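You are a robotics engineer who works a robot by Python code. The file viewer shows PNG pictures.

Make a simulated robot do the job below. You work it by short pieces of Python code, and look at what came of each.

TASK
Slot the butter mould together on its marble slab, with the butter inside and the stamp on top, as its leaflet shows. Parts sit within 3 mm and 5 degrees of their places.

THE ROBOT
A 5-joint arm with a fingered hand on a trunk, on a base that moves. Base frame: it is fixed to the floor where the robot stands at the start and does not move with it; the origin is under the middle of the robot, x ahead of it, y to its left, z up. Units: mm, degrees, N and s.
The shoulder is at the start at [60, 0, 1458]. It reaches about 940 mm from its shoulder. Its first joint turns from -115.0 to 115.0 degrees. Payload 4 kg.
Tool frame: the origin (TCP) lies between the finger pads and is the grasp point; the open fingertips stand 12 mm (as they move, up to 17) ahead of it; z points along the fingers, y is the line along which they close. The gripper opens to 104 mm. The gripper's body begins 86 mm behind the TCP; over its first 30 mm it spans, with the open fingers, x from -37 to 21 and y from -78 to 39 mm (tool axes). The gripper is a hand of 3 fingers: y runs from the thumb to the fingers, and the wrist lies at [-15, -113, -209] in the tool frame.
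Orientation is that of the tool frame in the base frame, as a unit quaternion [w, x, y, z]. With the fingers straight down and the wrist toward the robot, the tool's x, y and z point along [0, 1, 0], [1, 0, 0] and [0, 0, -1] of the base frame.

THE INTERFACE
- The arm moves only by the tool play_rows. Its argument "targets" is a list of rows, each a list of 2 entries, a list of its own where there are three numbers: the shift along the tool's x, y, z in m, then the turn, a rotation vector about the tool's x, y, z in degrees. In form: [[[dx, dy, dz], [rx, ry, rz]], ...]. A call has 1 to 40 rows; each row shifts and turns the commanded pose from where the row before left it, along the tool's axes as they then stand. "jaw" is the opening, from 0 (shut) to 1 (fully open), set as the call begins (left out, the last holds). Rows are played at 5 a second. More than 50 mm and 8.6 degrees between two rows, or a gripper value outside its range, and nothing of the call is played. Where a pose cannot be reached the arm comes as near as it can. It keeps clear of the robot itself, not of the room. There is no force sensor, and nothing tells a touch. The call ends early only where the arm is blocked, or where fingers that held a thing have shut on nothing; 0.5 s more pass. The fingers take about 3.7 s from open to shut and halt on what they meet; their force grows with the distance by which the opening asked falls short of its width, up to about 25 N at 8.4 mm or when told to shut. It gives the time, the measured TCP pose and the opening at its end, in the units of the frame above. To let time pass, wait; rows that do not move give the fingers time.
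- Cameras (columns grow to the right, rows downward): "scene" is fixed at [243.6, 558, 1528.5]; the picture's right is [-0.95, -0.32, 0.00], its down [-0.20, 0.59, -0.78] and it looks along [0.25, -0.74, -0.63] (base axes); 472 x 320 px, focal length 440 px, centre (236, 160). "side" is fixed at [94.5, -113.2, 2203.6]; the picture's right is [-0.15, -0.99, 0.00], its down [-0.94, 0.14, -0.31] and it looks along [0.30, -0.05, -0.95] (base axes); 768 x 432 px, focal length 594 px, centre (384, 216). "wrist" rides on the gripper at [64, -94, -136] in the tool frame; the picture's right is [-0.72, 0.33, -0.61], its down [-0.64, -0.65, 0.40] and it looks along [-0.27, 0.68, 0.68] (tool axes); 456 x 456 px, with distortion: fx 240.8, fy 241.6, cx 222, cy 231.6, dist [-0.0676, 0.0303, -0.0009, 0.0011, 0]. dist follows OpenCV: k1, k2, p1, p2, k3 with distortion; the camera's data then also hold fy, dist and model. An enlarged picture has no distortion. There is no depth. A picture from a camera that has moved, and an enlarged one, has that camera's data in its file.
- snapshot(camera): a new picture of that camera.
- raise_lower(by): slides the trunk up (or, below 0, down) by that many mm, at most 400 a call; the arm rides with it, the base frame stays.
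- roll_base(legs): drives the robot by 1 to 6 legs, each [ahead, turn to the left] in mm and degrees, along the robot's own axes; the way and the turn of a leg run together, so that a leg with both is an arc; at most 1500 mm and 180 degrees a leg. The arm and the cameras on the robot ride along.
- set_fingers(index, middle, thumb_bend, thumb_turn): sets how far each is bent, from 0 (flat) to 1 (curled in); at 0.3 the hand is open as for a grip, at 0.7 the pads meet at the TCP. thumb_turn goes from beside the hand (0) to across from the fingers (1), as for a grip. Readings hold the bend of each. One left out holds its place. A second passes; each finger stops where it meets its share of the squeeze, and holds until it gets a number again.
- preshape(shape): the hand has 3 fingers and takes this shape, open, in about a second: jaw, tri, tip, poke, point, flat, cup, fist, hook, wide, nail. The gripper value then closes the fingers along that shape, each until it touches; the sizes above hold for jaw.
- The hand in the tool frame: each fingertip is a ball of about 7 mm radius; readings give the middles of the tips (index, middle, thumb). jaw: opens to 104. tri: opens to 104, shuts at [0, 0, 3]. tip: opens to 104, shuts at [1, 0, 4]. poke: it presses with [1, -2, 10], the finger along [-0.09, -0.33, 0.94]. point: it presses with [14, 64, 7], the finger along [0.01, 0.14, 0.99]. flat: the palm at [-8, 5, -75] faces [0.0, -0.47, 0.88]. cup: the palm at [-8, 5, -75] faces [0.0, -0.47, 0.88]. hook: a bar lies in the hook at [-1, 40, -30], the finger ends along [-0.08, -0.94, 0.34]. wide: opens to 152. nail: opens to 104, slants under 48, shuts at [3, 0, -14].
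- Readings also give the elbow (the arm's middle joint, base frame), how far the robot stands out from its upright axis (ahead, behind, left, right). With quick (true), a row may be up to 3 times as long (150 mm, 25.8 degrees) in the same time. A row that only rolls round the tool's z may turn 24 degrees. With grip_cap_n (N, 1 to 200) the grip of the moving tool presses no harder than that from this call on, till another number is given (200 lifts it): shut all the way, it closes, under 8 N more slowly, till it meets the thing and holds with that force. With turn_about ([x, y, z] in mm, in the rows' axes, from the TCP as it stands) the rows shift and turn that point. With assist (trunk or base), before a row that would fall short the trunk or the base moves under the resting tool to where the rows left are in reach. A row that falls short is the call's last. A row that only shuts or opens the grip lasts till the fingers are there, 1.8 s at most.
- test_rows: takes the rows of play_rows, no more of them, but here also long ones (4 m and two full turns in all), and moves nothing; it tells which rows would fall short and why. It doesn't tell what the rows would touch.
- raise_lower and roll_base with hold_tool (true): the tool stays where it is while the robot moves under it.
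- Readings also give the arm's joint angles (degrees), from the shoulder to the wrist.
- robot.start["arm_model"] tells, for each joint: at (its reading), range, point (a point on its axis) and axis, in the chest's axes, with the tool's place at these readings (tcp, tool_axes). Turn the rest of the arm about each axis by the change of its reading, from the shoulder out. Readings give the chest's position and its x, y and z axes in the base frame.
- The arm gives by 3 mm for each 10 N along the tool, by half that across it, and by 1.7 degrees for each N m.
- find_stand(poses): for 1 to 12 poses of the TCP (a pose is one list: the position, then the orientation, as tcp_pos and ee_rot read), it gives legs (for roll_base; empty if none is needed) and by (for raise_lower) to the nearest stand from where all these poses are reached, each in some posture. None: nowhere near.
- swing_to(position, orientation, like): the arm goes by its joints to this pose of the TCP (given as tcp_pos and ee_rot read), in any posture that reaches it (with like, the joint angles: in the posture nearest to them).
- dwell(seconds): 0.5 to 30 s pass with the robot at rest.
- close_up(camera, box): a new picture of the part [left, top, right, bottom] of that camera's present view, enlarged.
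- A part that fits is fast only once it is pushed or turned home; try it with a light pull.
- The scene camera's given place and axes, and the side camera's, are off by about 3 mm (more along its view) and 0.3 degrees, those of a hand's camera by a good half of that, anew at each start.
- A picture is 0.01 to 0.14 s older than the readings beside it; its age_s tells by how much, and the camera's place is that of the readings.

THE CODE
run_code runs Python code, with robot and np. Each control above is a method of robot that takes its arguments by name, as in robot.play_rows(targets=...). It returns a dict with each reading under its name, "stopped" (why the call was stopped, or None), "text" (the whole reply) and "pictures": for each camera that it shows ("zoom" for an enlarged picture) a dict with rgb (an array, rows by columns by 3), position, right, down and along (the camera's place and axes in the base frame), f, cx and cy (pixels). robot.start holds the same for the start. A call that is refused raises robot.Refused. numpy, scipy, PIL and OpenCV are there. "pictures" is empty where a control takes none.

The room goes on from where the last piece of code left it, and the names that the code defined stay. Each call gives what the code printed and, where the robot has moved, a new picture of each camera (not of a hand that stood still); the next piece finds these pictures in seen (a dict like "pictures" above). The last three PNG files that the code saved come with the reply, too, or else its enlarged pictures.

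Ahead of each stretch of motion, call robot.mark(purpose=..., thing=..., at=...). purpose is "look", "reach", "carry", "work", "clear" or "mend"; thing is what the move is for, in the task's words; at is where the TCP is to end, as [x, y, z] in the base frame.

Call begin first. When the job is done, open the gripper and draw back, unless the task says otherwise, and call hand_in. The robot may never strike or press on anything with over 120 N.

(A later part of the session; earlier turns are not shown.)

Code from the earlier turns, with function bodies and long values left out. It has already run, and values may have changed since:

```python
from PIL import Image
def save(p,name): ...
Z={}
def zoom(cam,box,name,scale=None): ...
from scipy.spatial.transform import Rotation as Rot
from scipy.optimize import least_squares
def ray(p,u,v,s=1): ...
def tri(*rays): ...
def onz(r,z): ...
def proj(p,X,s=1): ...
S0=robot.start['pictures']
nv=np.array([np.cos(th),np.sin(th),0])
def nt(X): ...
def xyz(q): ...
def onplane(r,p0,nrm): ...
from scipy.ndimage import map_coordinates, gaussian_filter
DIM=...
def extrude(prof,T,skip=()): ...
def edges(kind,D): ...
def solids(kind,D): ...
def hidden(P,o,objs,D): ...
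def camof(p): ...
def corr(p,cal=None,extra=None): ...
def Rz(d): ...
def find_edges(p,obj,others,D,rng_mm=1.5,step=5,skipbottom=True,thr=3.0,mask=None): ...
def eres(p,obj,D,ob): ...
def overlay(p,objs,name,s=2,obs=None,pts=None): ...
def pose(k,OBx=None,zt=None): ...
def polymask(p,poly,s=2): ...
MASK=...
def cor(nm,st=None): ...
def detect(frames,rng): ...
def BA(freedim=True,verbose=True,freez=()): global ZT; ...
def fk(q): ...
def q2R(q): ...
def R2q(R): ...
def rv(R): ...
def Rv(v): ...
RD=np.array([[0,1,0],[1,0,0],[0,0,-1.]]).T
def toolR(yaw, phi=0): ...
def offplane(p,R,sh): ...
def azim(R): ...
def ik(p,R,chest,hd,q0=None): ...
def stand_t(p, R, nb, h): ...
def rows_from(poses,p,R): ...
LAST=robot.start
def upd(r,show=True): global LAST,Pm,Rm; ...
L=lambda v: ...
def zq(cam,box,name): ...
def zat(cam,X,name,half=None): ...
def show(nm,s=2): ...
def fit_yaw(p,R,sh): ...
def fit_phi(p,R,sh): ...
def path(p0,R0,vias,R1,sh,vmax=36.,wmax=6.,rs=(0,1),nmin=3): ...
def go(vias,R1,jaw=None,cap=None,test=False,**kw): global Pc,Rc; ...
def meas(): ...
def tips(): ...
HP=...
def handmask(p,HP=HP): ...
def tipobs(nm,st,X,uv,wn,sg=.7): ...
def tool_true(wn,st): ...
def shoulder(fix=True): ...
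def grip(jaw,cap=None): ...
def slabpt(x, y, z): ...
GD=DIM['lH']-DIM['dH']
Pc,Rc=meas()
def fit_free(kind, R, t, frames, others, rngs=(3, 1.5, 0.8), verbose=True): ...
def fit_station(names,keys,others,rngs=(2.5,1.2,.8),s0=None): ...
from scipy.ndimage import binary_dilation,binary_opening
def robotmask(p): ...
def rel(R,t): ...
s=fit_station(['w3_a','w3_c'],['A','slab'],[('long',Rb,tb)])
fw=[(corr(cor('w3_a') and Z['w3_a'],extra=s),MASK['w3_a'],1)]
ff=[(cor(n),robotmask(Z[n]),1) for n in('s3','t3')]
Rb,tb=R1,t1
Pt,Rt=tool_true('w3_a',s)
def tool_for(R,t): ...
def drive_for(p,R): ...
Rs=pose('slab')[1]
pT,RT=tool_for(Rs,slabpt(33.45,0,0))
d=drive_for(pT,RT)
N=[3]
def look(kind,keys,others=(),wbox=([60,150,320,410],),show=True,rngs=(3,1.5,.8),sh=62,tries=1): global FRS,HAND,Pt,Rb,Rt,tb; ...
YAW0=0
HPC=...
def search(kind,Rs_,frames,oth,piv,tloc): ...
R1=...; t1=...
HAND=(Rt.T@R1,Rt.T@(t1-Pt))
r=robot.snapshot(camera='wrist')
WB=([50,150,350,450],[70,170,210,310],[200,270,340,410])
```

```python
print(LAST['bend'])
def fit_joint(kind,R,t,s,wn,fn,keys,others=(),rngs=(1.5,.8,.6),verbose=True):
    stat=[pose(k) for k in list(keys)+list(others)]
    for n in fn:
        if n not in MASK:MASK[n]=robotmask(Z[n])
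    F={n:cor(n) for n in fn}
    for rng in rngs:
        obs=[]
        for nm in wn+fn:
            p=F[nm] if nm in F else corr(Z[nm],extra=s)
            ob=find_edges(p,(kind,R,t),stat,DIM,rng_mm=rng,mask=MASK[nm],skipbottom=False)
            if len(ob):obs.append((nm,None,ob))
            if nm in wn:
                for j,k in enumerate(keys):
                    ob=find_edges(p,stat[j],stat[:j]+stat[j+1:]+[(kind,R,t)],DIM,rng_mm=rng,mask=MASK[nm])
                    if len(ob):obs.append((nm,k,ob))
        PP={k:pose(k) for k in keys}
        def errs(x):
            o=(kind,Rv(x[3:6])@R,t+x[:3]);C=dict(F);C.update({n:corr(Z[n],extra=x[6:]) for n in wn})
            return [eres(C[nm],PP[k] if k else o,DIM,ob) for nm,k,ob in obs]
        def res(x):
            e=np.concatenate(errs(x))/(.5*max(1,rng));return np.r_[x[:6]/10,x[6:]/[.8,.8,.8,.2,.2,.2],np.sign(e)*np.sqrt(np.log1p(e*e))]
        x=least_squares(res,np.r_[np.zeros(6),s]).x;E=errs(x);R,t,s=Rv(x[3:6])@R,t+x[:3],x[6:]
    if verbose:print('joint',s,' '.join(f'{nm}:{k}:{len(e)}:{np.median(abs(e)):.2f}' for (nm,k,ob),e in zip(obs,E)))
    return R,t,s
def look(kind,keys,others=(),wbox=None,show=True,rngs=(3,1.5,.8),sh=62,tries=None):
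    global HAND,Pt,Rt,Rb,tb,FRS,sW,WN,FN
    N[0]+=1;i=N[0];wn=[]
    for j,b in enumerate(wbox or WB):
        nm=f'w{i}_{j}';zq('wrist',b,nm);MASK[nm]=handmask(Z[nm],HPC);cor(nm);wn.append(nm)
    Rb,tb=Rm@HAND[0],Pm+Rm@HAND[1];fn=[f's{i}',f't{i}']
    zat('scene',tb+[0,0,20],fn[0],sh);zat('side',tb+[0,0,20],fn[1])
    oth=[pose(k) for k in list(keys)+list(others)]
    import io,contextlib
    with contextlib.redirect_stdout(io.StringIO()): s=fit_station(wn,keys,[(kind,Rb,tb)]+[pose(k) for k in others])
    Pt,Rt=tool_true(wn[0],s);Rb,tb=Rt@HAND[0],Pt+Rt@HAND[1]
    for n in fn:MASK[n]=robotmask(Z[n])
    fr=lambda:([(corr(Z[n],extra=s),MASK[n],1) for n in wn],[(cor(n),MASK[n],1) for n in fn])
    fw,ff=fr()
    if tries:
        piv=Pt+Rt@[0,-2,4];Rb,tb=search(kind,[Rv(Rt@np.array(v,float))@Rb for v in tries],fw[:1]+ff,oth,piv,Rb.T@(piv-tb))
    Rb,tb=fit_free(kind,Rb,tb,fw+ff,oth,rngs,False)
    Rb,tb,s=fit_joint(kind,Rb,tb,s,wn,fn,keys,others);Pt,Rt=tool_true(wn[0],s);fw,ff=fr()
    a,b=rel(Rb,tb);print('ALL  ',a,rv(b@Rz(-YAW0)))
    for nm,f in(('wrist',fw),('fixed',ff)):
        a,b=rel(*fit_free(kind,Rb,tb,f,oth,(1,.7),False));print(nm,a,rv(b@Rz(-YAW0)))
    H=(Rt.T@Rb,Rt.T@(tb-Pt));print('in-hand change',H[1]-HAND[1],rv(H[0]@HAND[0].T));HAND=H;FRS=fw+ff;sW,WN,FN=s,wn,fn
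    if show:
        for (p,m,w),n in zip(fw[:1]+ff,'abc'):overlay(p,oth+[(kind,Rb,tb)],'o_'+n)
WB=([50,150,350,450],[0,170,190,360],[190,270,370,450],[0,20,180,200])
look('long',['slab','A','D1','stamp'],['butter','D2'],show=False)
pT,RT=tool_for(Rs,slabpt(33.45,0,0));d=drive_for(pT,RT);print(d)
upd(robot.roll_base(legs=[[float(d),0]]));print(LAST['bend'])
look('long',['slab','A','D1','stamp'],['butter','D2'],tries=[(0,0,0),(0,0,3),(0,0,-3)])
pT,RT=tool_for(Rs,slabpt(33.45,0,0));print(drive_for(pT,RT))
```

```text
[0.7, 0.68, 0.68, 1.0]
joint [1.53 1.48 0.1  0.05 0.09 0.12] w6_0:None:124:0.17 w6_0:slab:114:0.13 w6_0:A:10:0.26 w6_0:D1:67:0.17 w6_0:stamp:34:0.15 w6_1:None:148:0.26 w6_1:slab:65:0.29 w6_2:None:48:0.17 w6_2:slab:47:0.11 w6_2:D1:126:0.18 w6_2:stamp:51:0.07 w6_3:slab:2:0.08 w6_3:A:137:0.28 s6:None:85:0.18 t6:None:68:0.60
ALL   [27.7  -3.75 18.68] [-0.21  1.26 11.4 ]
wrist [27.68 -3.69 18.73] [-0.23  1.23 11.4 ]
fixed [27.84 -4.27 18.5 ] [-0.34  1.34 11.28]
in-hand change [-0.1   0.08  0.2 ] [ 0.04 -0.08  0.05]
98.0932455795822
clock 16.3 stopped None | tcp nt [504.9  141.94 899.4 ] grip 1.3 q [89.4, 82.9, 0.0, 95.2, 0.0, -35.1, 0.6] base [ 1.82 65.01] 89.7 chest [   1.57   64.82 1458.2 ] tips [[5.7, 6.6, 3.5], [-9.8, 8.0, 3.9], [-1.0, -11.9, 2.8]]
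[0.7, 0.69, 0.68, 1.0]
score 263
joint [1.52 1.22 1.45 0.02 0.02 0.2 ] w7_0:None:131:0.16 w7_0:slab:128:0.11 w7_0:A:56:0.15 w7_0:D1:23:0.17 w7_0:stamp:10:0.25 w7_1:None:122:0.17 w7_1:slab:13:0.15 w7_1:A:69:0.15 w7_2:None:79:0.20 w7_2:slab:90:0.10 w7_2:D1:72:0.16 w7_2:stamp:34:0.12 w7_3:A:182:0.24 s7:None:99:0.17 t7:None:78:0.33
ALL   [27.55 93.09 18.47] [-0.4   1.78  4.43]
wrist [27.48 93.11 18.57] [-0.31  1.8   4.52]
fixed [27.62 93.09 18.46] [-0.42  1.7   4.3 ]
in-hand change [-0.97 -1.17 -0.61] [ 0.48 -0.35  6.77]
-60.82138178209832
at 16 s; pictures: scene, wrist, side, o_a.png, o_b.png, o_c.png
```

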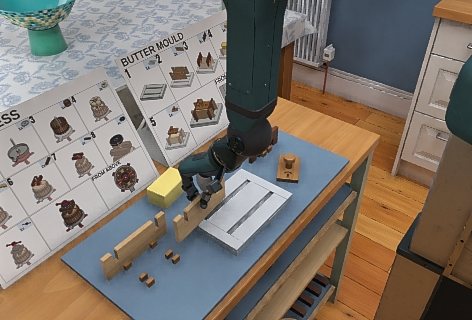

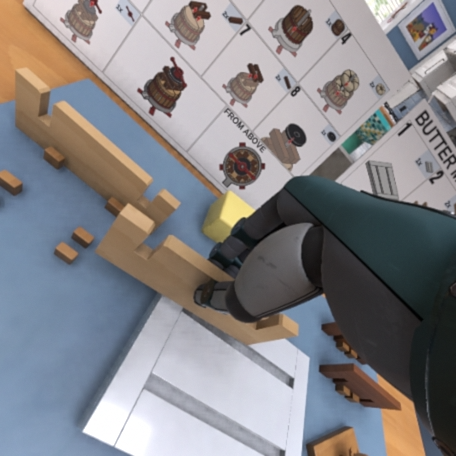

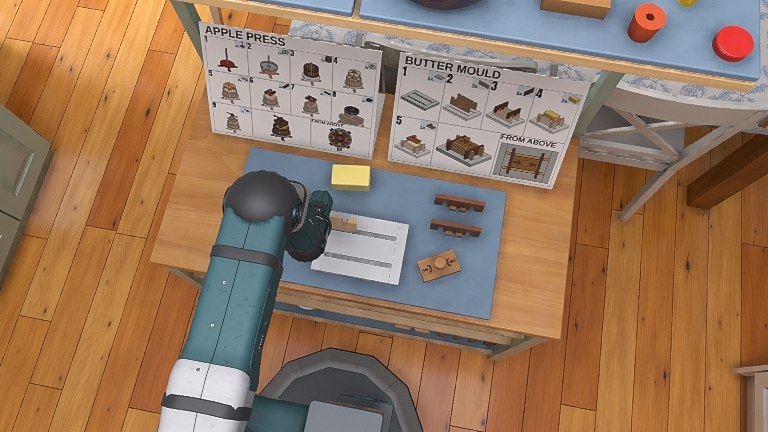

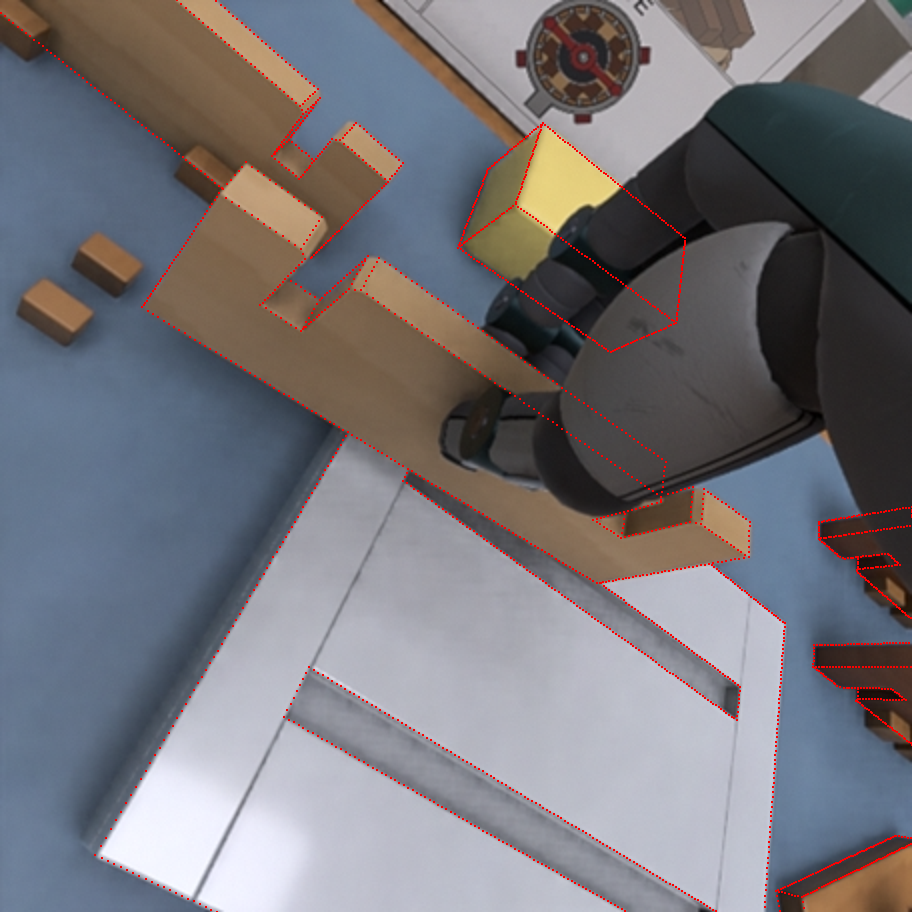

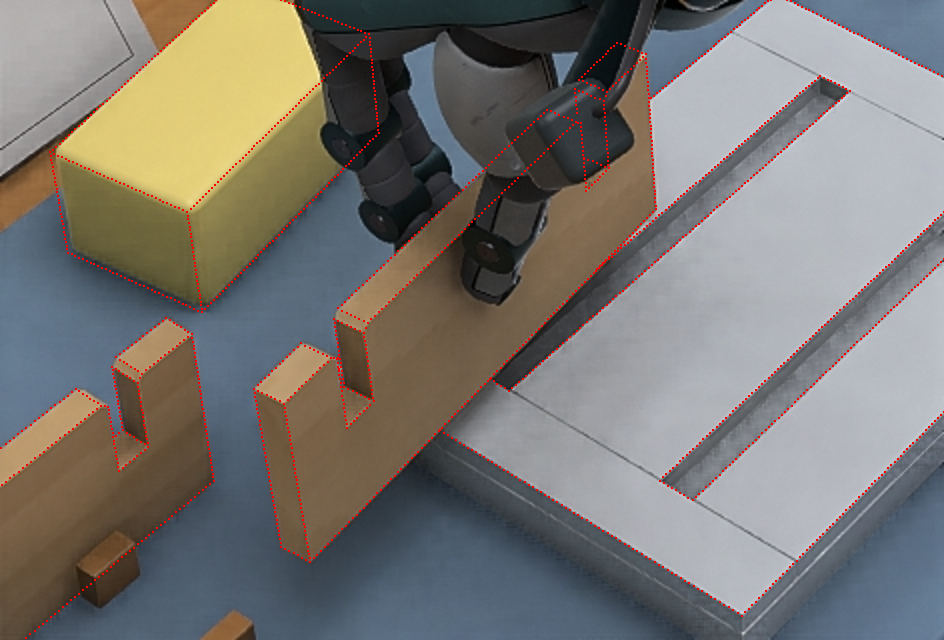

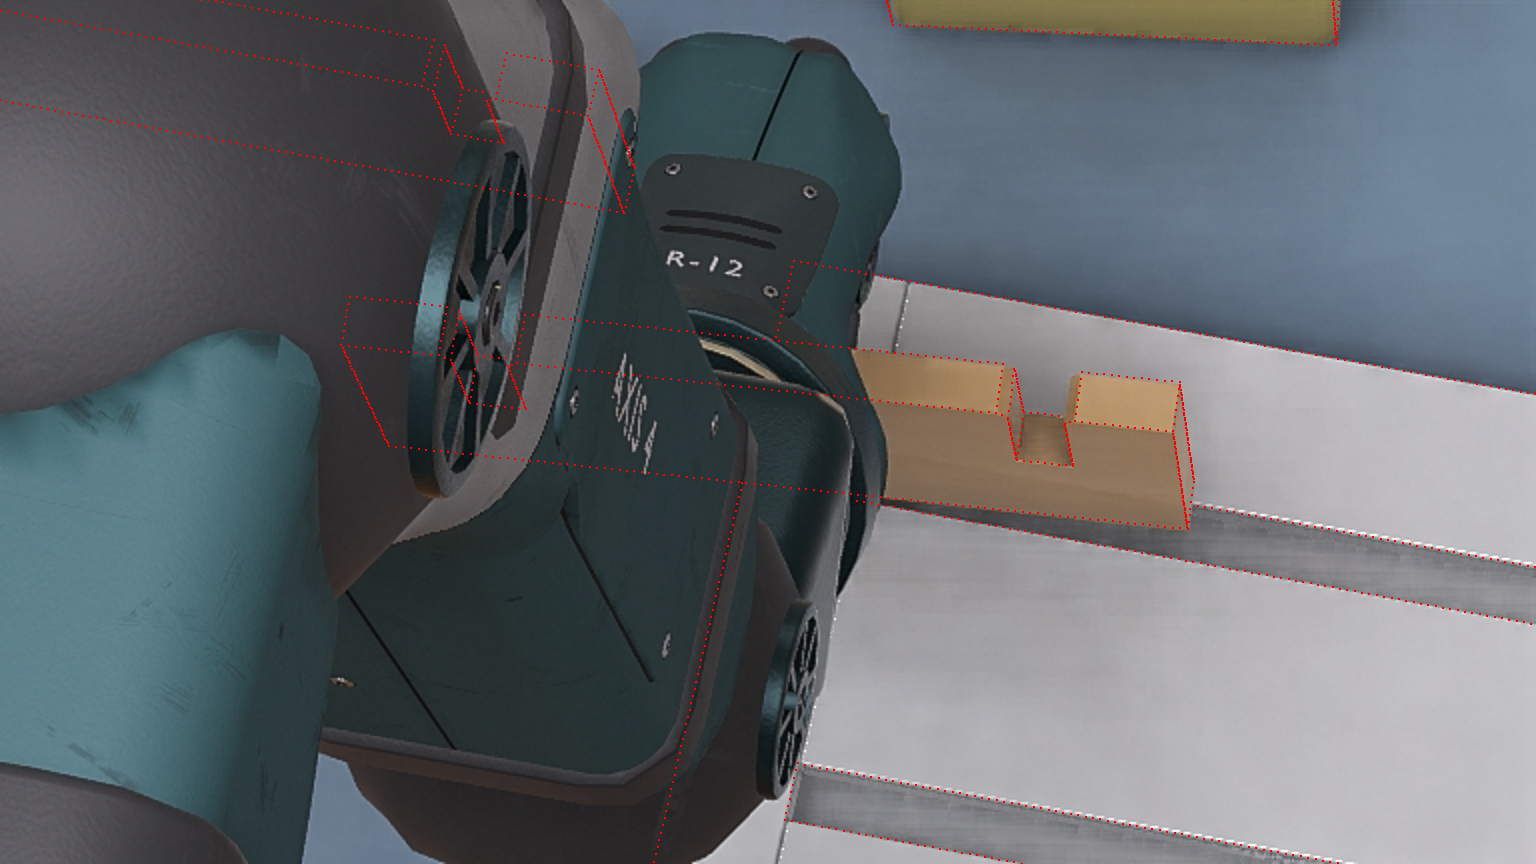

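```python
K1=(['slab','A','D1','stamp'],['butter','D2'])
for i in range(2):
    upd(robot.dwell(seconds=1.0));print(LAST['bend'])
    look('long',*K1,tries=[(0,0,0),(0,0,3),(0,0,-3)],show=False)
Image.new('RGB',(8,8)).save('x.png')
```

```text
clock 17.3 stopped None | tcp nt [504.97 141.75 900.1 ] grip 1.3 q [89.4, 82.9, 0.0, 95.2, 0.0, -35.1, 0.6] base [ 1.76 64.89] 89.7 chest [   0.54   63.83 1458.2 ] tips [[5.7, 6.6, 3.5], [-9.8, 8.0, 3.9], [-0.1, -12.5, 2.7]]
[0.7, 0.69, 0.68, 1.0]
score 275
joint [-0.47 -0.4  -0.47 -0.07  0.05  0.1 ] w8_0:None:134:0.14 w8_0:slab:125:0.12 w8_0:A:56:0.17 w8_0:D1:22:0.17 w8_0:stamp:10:0.20 w8_1:None:120:0.15 w8_1:slab:13:0.10 w8_1:A:71:0.20 w8_2:None:91:0.17 w8_2:slab:89:0.11 w8_2:D1:73:0.20 w8_2:stamp:34:0.20 w8_3:A:181:0.20 s8:None:94:0.13 t8:None:80:0.25
ALL   [27.63 93.31 18.39] [-0.61  1.59  2.5 ]
wrist [27.58 93.35 18.47] [-0.58  1.59  2.53]
fixed [27.8  93.15 18.21] [-0.68  1.5   2.44]
in-hand change [-2.19  1.14  1.55] [-0.28 -0.12  1.92]
clock 18.3 stopped None | tcp nt [504.97 141.75 900.1 ] grip 1.3 q [89.4, 82.9, 0.0, 95.2, 0.0, -35.1, 0.6] base [ 1.76 64.89] 89.7 chest [   0.54   63.83 1458.2 ] tips [[5.7, 6.6, 3.5], [-9.8, 8.0, 3.9], [-0.1, -12.5, 2.7]]
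[0.7, 0.69, 0.68, 1.0]
score 284
joint [-0.32 -0.31 -0.44 -0.07  0.04  0.1 ] w9_0:None:135:0.14 w9_0:slab:125:0.12 w9_0:A:55:0.14 w9_0:D1:23:0.16 w9_0:stamp:10:0.24 w9_1:None:120:0.15 w9_1:slab:13:0.16 w9_1:A:70:0.21 w9_2:None:91:0.18 w9_2:slab:89:0.11 w9_2:D1:71:0.16 w9_2:stamp:34:0.18 w9_3:A:183:0.21 s9:None:97:0.14 t9:None:80:0.26
ALL   [27.62 93.17 18.42] [-0.6   1.6   2.51]
wrist [27.58 93.21 18.49] [-0.58  1.59  2.53]
fixed [27.74 93.04 18.2 ] [-0.65  1.57  2.47]
in-hand change [-0.   -0.01 -0.01] [ 0.    0.01 -0.01]
at 18 s; pictures: scene, wrist, side, x.png
```

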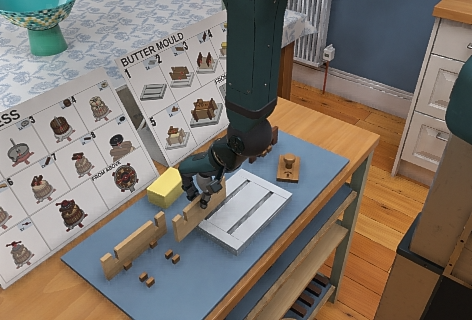

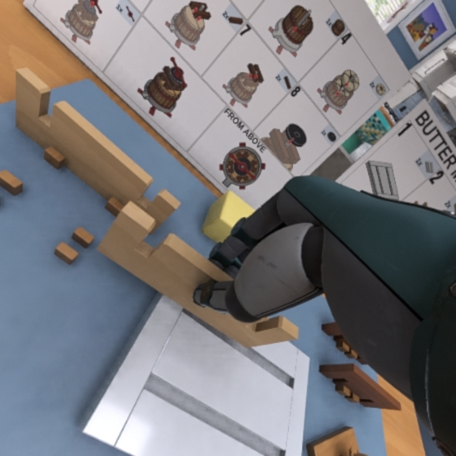

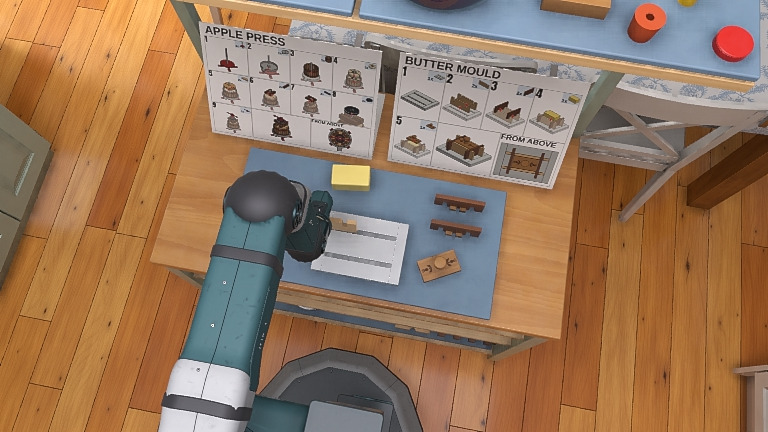

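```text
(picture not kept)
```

```python
p=Z[WN[0]];Rw=np.c_[p['right'],p['down'],p['along']];U,_,V=np.linalg.svd(Rw);Rw=U@V
M1=(Rm.T@Rw,Rm.T@(p['position']-Pm))
p=S0['wrist'];Rw=np.c_[p['right'],p['down'],p['along']];U,_,V=np.linalg.svd(Rw);Rw=U@V;R0=q2R(robot.start['ee_rot'])
M0=(R0.T@Rw,R0.T@(p['position']-robot.start['tcp_pos']));print(M1[1],M0[1],rv(M1[0]@M0[0].T))
MT=(Rot.from_matrix([M0[0],M1[0]]).mean().as_matrix(),(M0[1]+M1[1])/2)
def tool_true(wn,s):
    p=Z[wn];Rw=np.c_[p['right'],p['down'],p['along']];U,_,V=np.linalg.svd(Rw);Rw=U@V
    o=p['position']+Rw@s[:3];R=Rw@Rv(s[3:])@MT[0].T;return o-R@MT[1],R
Pt,Rt=tool_true(WN[0],sW);HAND=(Rt.T@Rb,Rt.T@(tb-Pt));print(nt(Pt-Pm))
pT,RT=tool_for(Rs,slabpt(33.45,0,0));d=drive_for(pT,RT);print(d)
upd(robot.roll_base(legs=[[float(d),0]]));upd(robot.dwell(seconds=0.6));print(LAST['bend'])
look('long',*K1,tries=[(0,0,0),(0,0,3),(0,0,-3),(0,0,-7)])
pT,RT=tool_for(Rs,slabpt(33.45,0,0));print(drive_for(pT,RT))
```

```text
[  62.21  -93.61 -135.49] [  64.23  -95.02 -135.6 ] [ 0.1   0.07 -0.14]
[ 0.33 -0.43  0.04]
-77.18039434541417
clock 19.9 stopped None | tcp nt [504.5   65.56 899.2 ] grip 1.3 q [89.4, 82.9, 0.0, 95.2, 0.0, -35.1, 0.6] base [ -1.41 -12.99] 89.4 chest [   0.17  -12.65 1457.6 ] tips [[5.7, 6.6, 3.5], [-9.8, 8.0, 3.9], [-0.1, -12.5, 2.7]]
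clock 20.5 stopped None | tcp nt [504.36  64.45 900.6 ] grip 1.0 q [89.4, 82.9, 0.0, 95.2, 0.0, -35.1, 0.6] base [ -1.41 -12.99] 89.4 chest [   0.1   -12.46 1458.2 ] tips [[5.7, 6.6, 3.5], [-10.4, 9.4, 3.6], [-0.1, -12.5, 2.7]]
[0.7, 0.69, 0.68, 1.0]
score 270
joint [-0.15 -0.18  0.01  0.08  0.03  0.04] w10_0:None:134:0.15 w10_0:slab:122:0.14 w10_0:A:20:0.09 w10_0:D1:54:0.17 w10_0:stamp:30:0.22 w10_1:None:122:0.20 w10_1:slab:56:0.18 w10_1:A:15:0.19 w10_2:None:88:0.18 w10_2:slab:53:0.12 w10_2:D1:118:0.15 w10_2:stamp:47:0.14 w10_3:A:143:0.25 s10:None:89:0.20 t10:None:72:0.28
ALL   [27.38 17.48 18.3 ] [-0.28  1.71  2.52]
wrist [27.32 17.53 18.41] [-0.24  1.71  2.56]
fixed [27.61 17.28 18.04] [-0.36  1.61  2.44]
in-hand change [ 0.22 -0.01  0.09] [0.12 0.33 0.03]
3.025962229205219
at 21 s; pictures: scene, wrist, side, o_a.png, o_b.png, o_c.png
```

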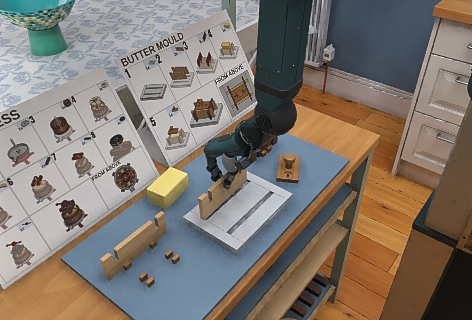

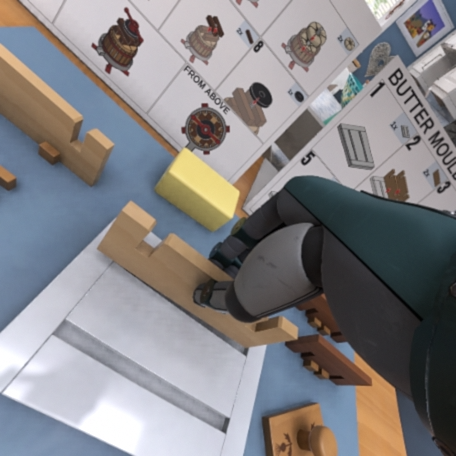

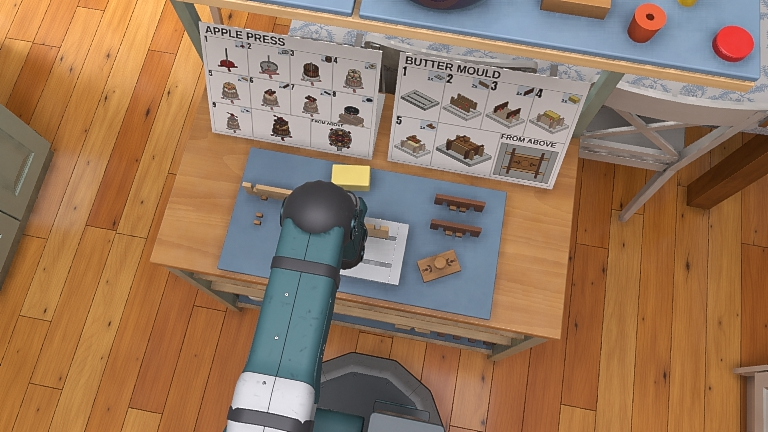

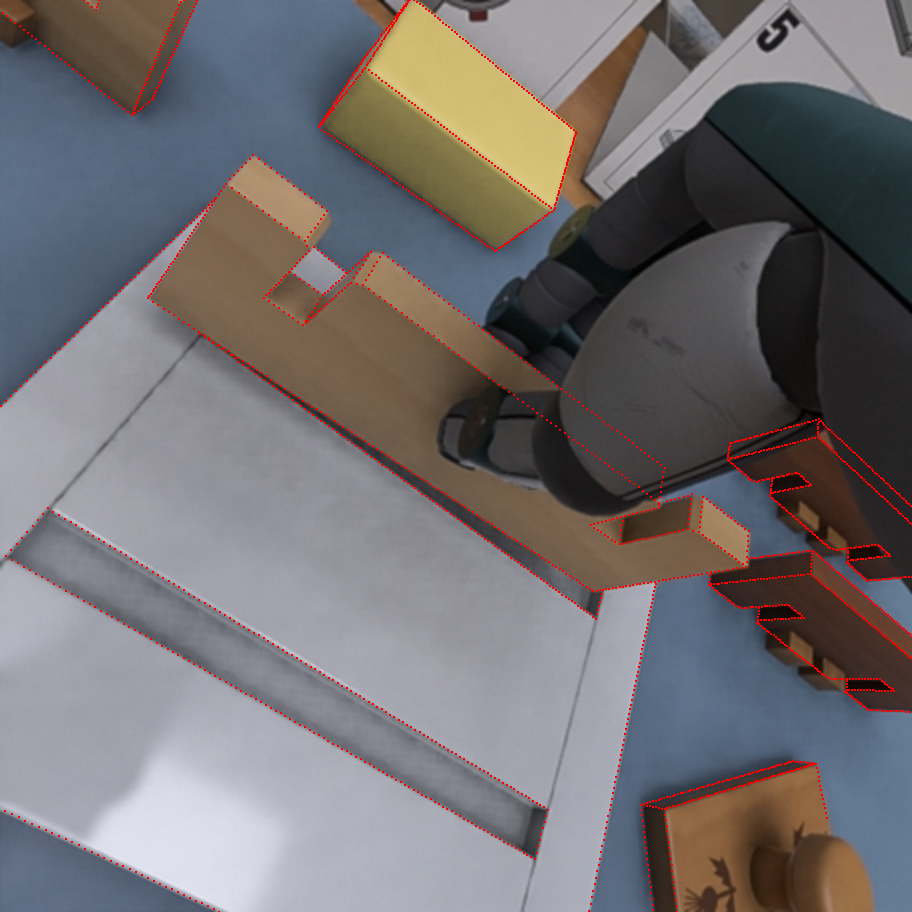

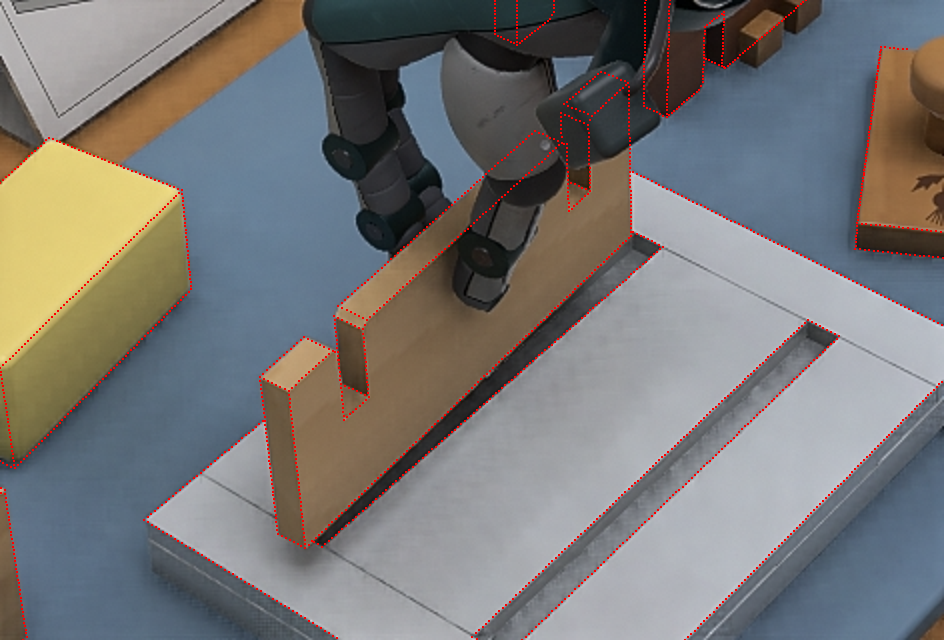

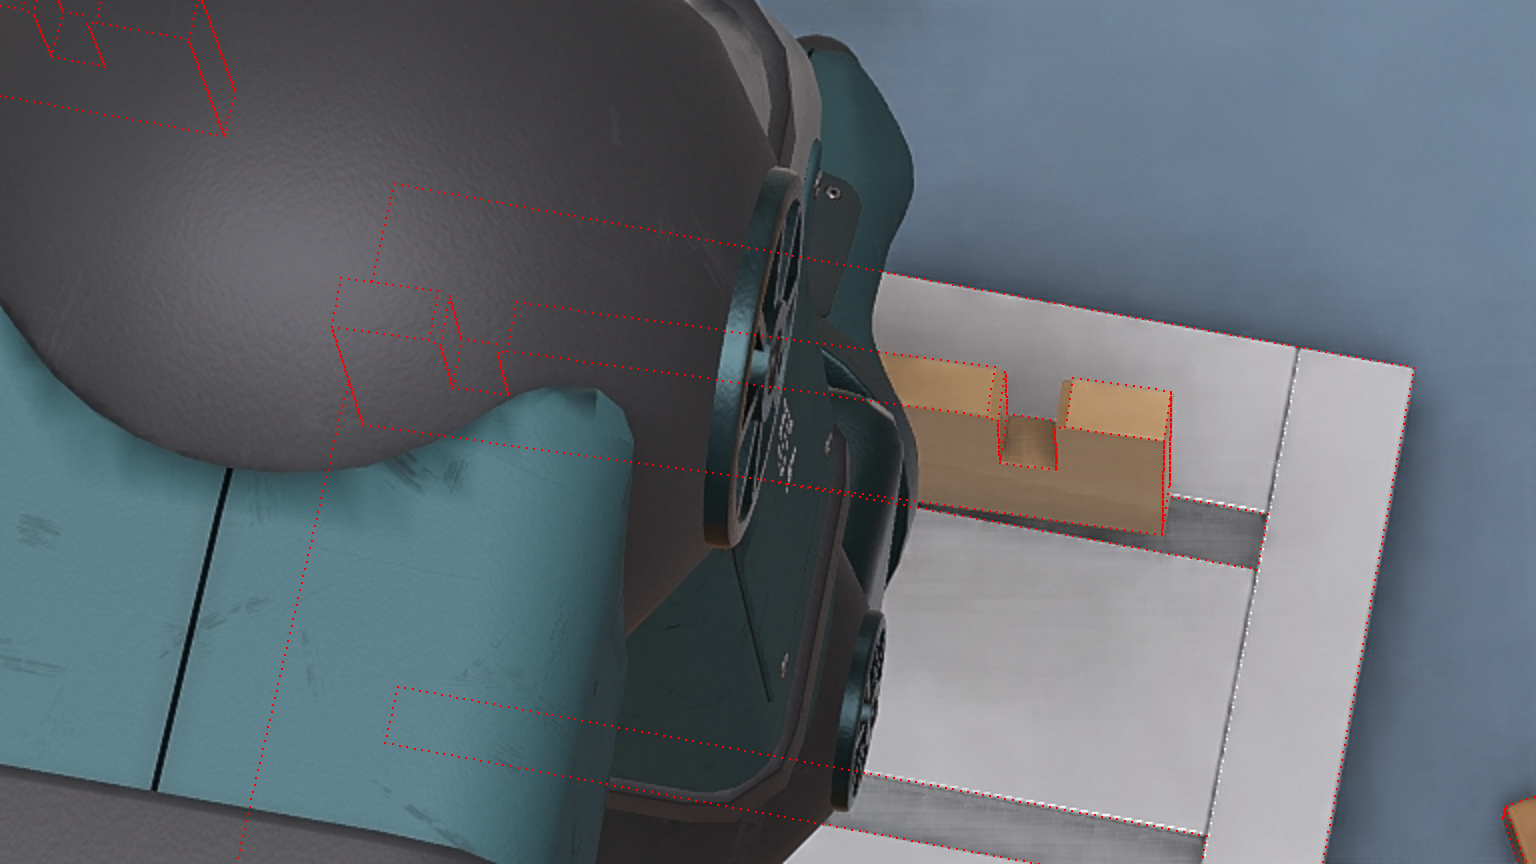

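```python
MT=(MT[0],np.array([63.8,-94.2,-135.8]))
Pt,Rt=tool_true(WN[0],sW);HAND=(Rt.T@Rb,Rt.T@(tb-Pt))
def target(R,t,axis=(1,0,0)):
    # part pose wanted; what the 5 joints can't give goes into a small turn about the part's given axis
    sh=shoulder();ax=np.array(axis,float)
    d=least_squares(lambda x:offplane(*tool_for(R@Rv(ax*x[0]),t),sh),[0.]).x[0];print('left-over turn',round(d,2))
    return tool_for(R@Rv(ax*d),t)
Pc,Rc=Pt.copy(),Rt.copy()
pT,RT=target(Rs,slabpt(33.45,0,3))
go([(Pc+pT)/2*[1,1,0]+(pT-Pc)*[.4,.4,0]+[0,0,Pc[2]-4],pT],RT,vmax=9,wmax=1.5)
look('long',*K1,tries=[(0,0,0),(0,0,3),(0,0,-3)])
```

```text
left-over turn 0.06
clock 21.8 stopped None | tcp nt [508.1   47.33 886.2 ] grip 1.0 q [91.4, 85.9, 0.0, 92.4, 0.0, -36.9, 1.1] base [ -1.41 -12.99] 89.4 chest [   0.13  -12.24 1458.2 ] tips [[5.7, 6.6, 3.5], [-10.4, 9.4, 3.6], [-0.1, -12.5, 2.7]]
{"joints allow a turn about the tool's z of": [0.0, 0.0]}
5 rows; measured-commanded [-0.89  0.4   1.55] [0.04 0.26 0.22]
score 241
joint [ 0.12 -0.79  0.15  0.    0.14  0.12] w11_0:None:135:0.14 w11_0:slab:107:0.11 w11_0:A:12:0.18 w11_0:D1:49:0.17 w11_0:stamp:33:0.23 w11_1:None:121:0.17 w11_1:slab:63:0.30 w11_1:A:1:0.57 w11_2:None:89:0.19 w11_2:slab:45:0.12 w11_2:D1:104:0.21 w11_2:stamp:49:0.14 w11_3:slab:1:0.15 w11_3:A:142:0.37 s11:None:84:0.17 t11:None:62:0.38
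ALL   [33.11  0.78  4.5 ] [0.12 0.13 0.08]
wrist [33.05  0.82  4.6 ] [0.17 0.13 0.13]
fixed [33.3   0.65  4.11] [ 0.16  0.11 -0.01]
in-hand change [ 0.03 -0.04 -0.  ] [0.04 0.03 0.02]
at 22 s; pictures: scene, wrist, side, o_a.png, o_b.png, o_c.png
```

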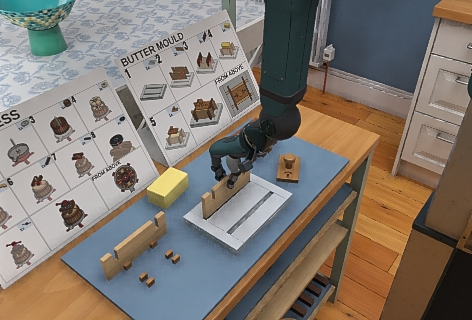

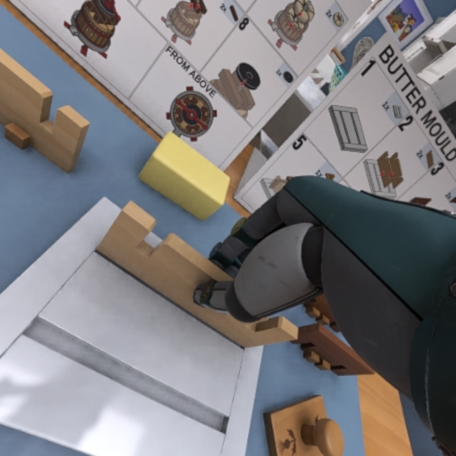

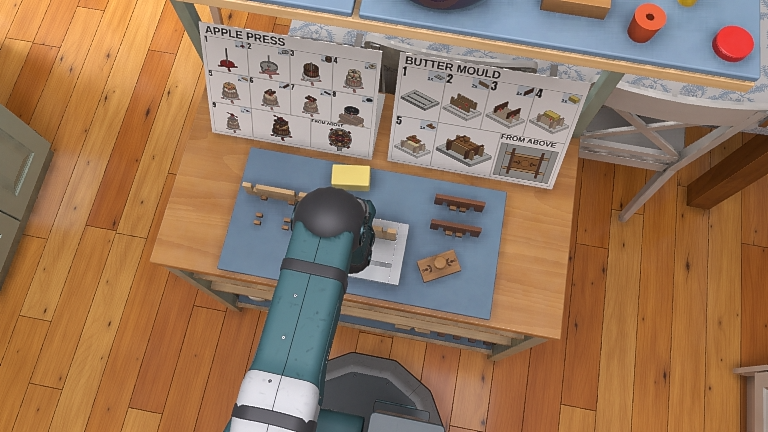

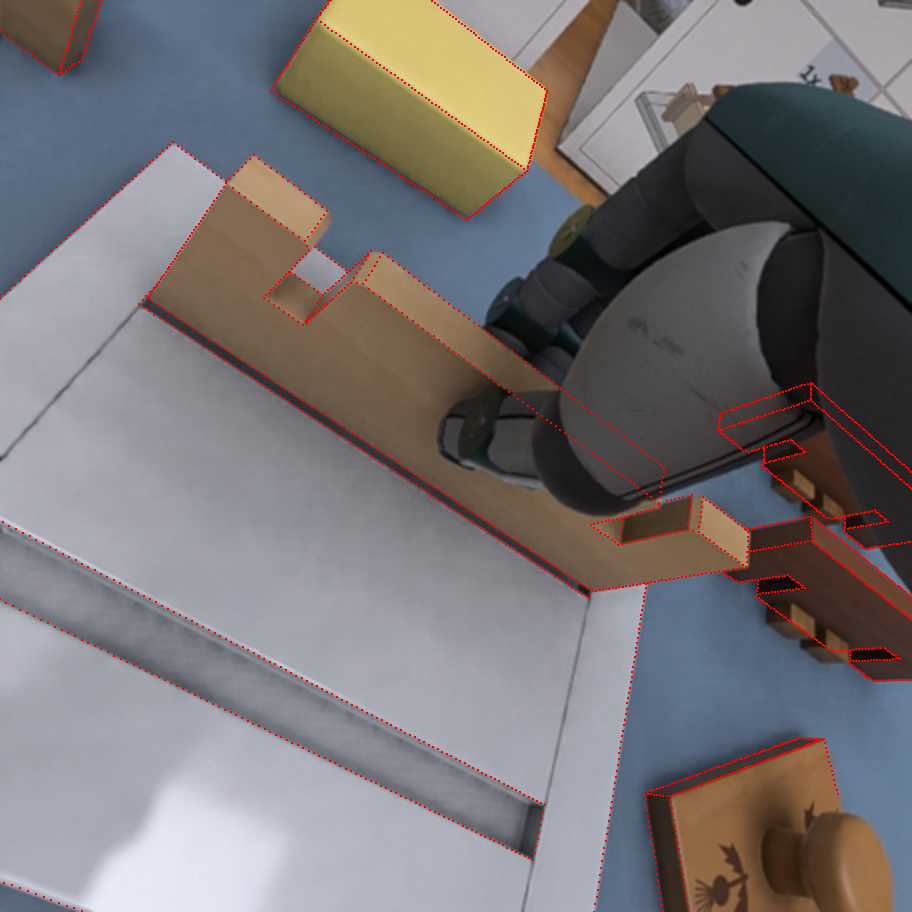

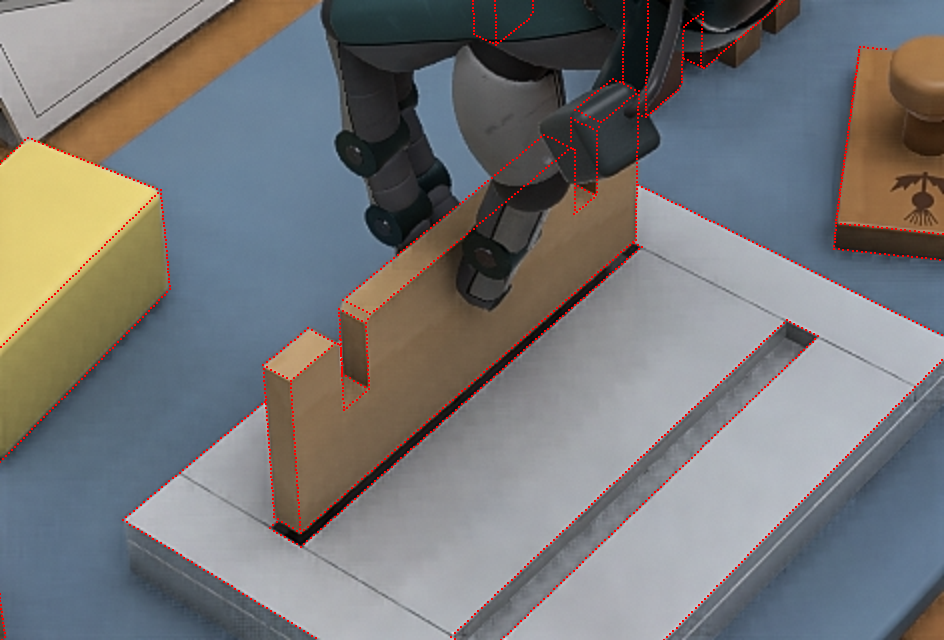

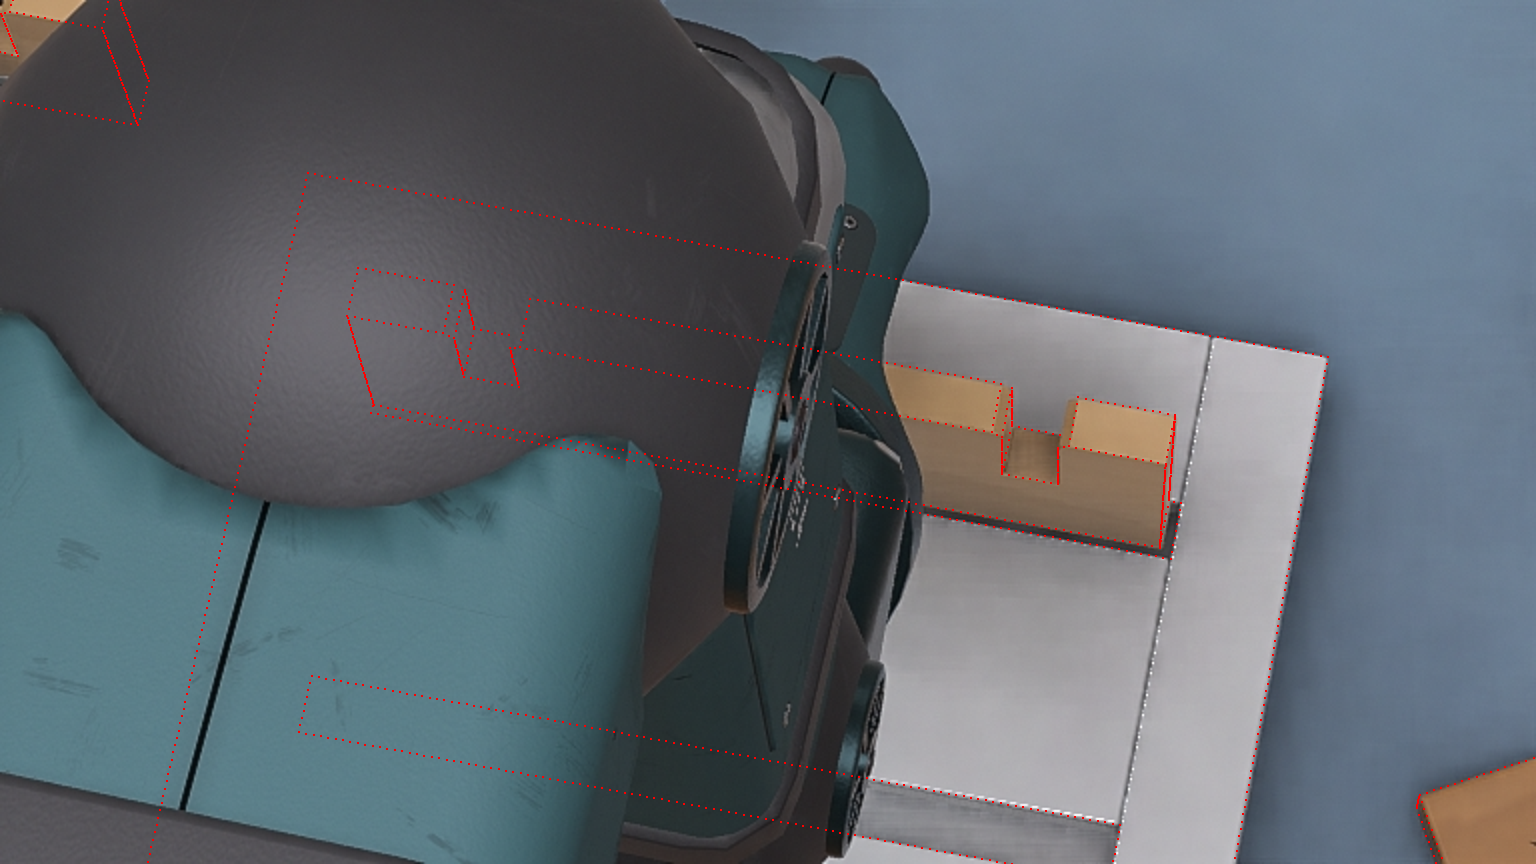

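```python
Pc,Rc=Pt.copy(),Rt.copy()
dl=Rs@np.array([.25,-.5,0])
go([Pc+dl+[0,0,-3],Pc+dl+[0,0,-12.8]],Rc,vmax=3)
look('long',*K1)
```

```text
clock 23.2 stopped None | tcp nt [509.93  45.42 873.1 ] grip 1.0 q [91.5, 87.9, 0.0, 90.1, 0.0, -36.7, 1.1] base [ -1.41 -12.99] 89.4 chest [  -0.5   -12.25 1458.3 ] tips [[5.7, 6.6, 3.5], [-10.6, 7.6, 4.4], [-0.1, -12.5, 2.7]]
{"joints allow a turn about the tool's z of": [0.0, 0.0]}
6 rows; measured-commanded [ 0.92 -1.73 -0.25] [0.03 0.01 0.12]
joint [ 1.46  0.24 -0.46  0.02  0.16  0.05] w12_0:None:106:0.13 w12_0:slab:106:0.10 w12_0:A:6:0.32 w12_0:D1:43:0.22 w12_0:stamp:33:0.23 w12_1:None:107:0.16 w12_1:slab:63:0.26 w12_2:None:77:0.14 w12_2:slab:46:0.10 w12_2:D1:91:0.29 w12_2:stamp:50:0.21 w12_3:slab:5:0.14 w12_3:A:154:0.40 s12:None:77:0.11 t12:None:64:0.32
ALL   [34.02 -0.67 -7.14] [ 0.07 -0.2  -0.01]
wrist [33.95 -0.6  -7.04] [ 0.14 -0.2   0.05]
fixed [34.09 -0.92 -7.32] [-0.05 -0.14 -0.13]
in-hand change [ 0.01  0.27 -0.27] [-0.31  0.02  0.03]
at 23 s; pictures: scene, wrist, side, o_a.png, o_b.png, o_c.png
```

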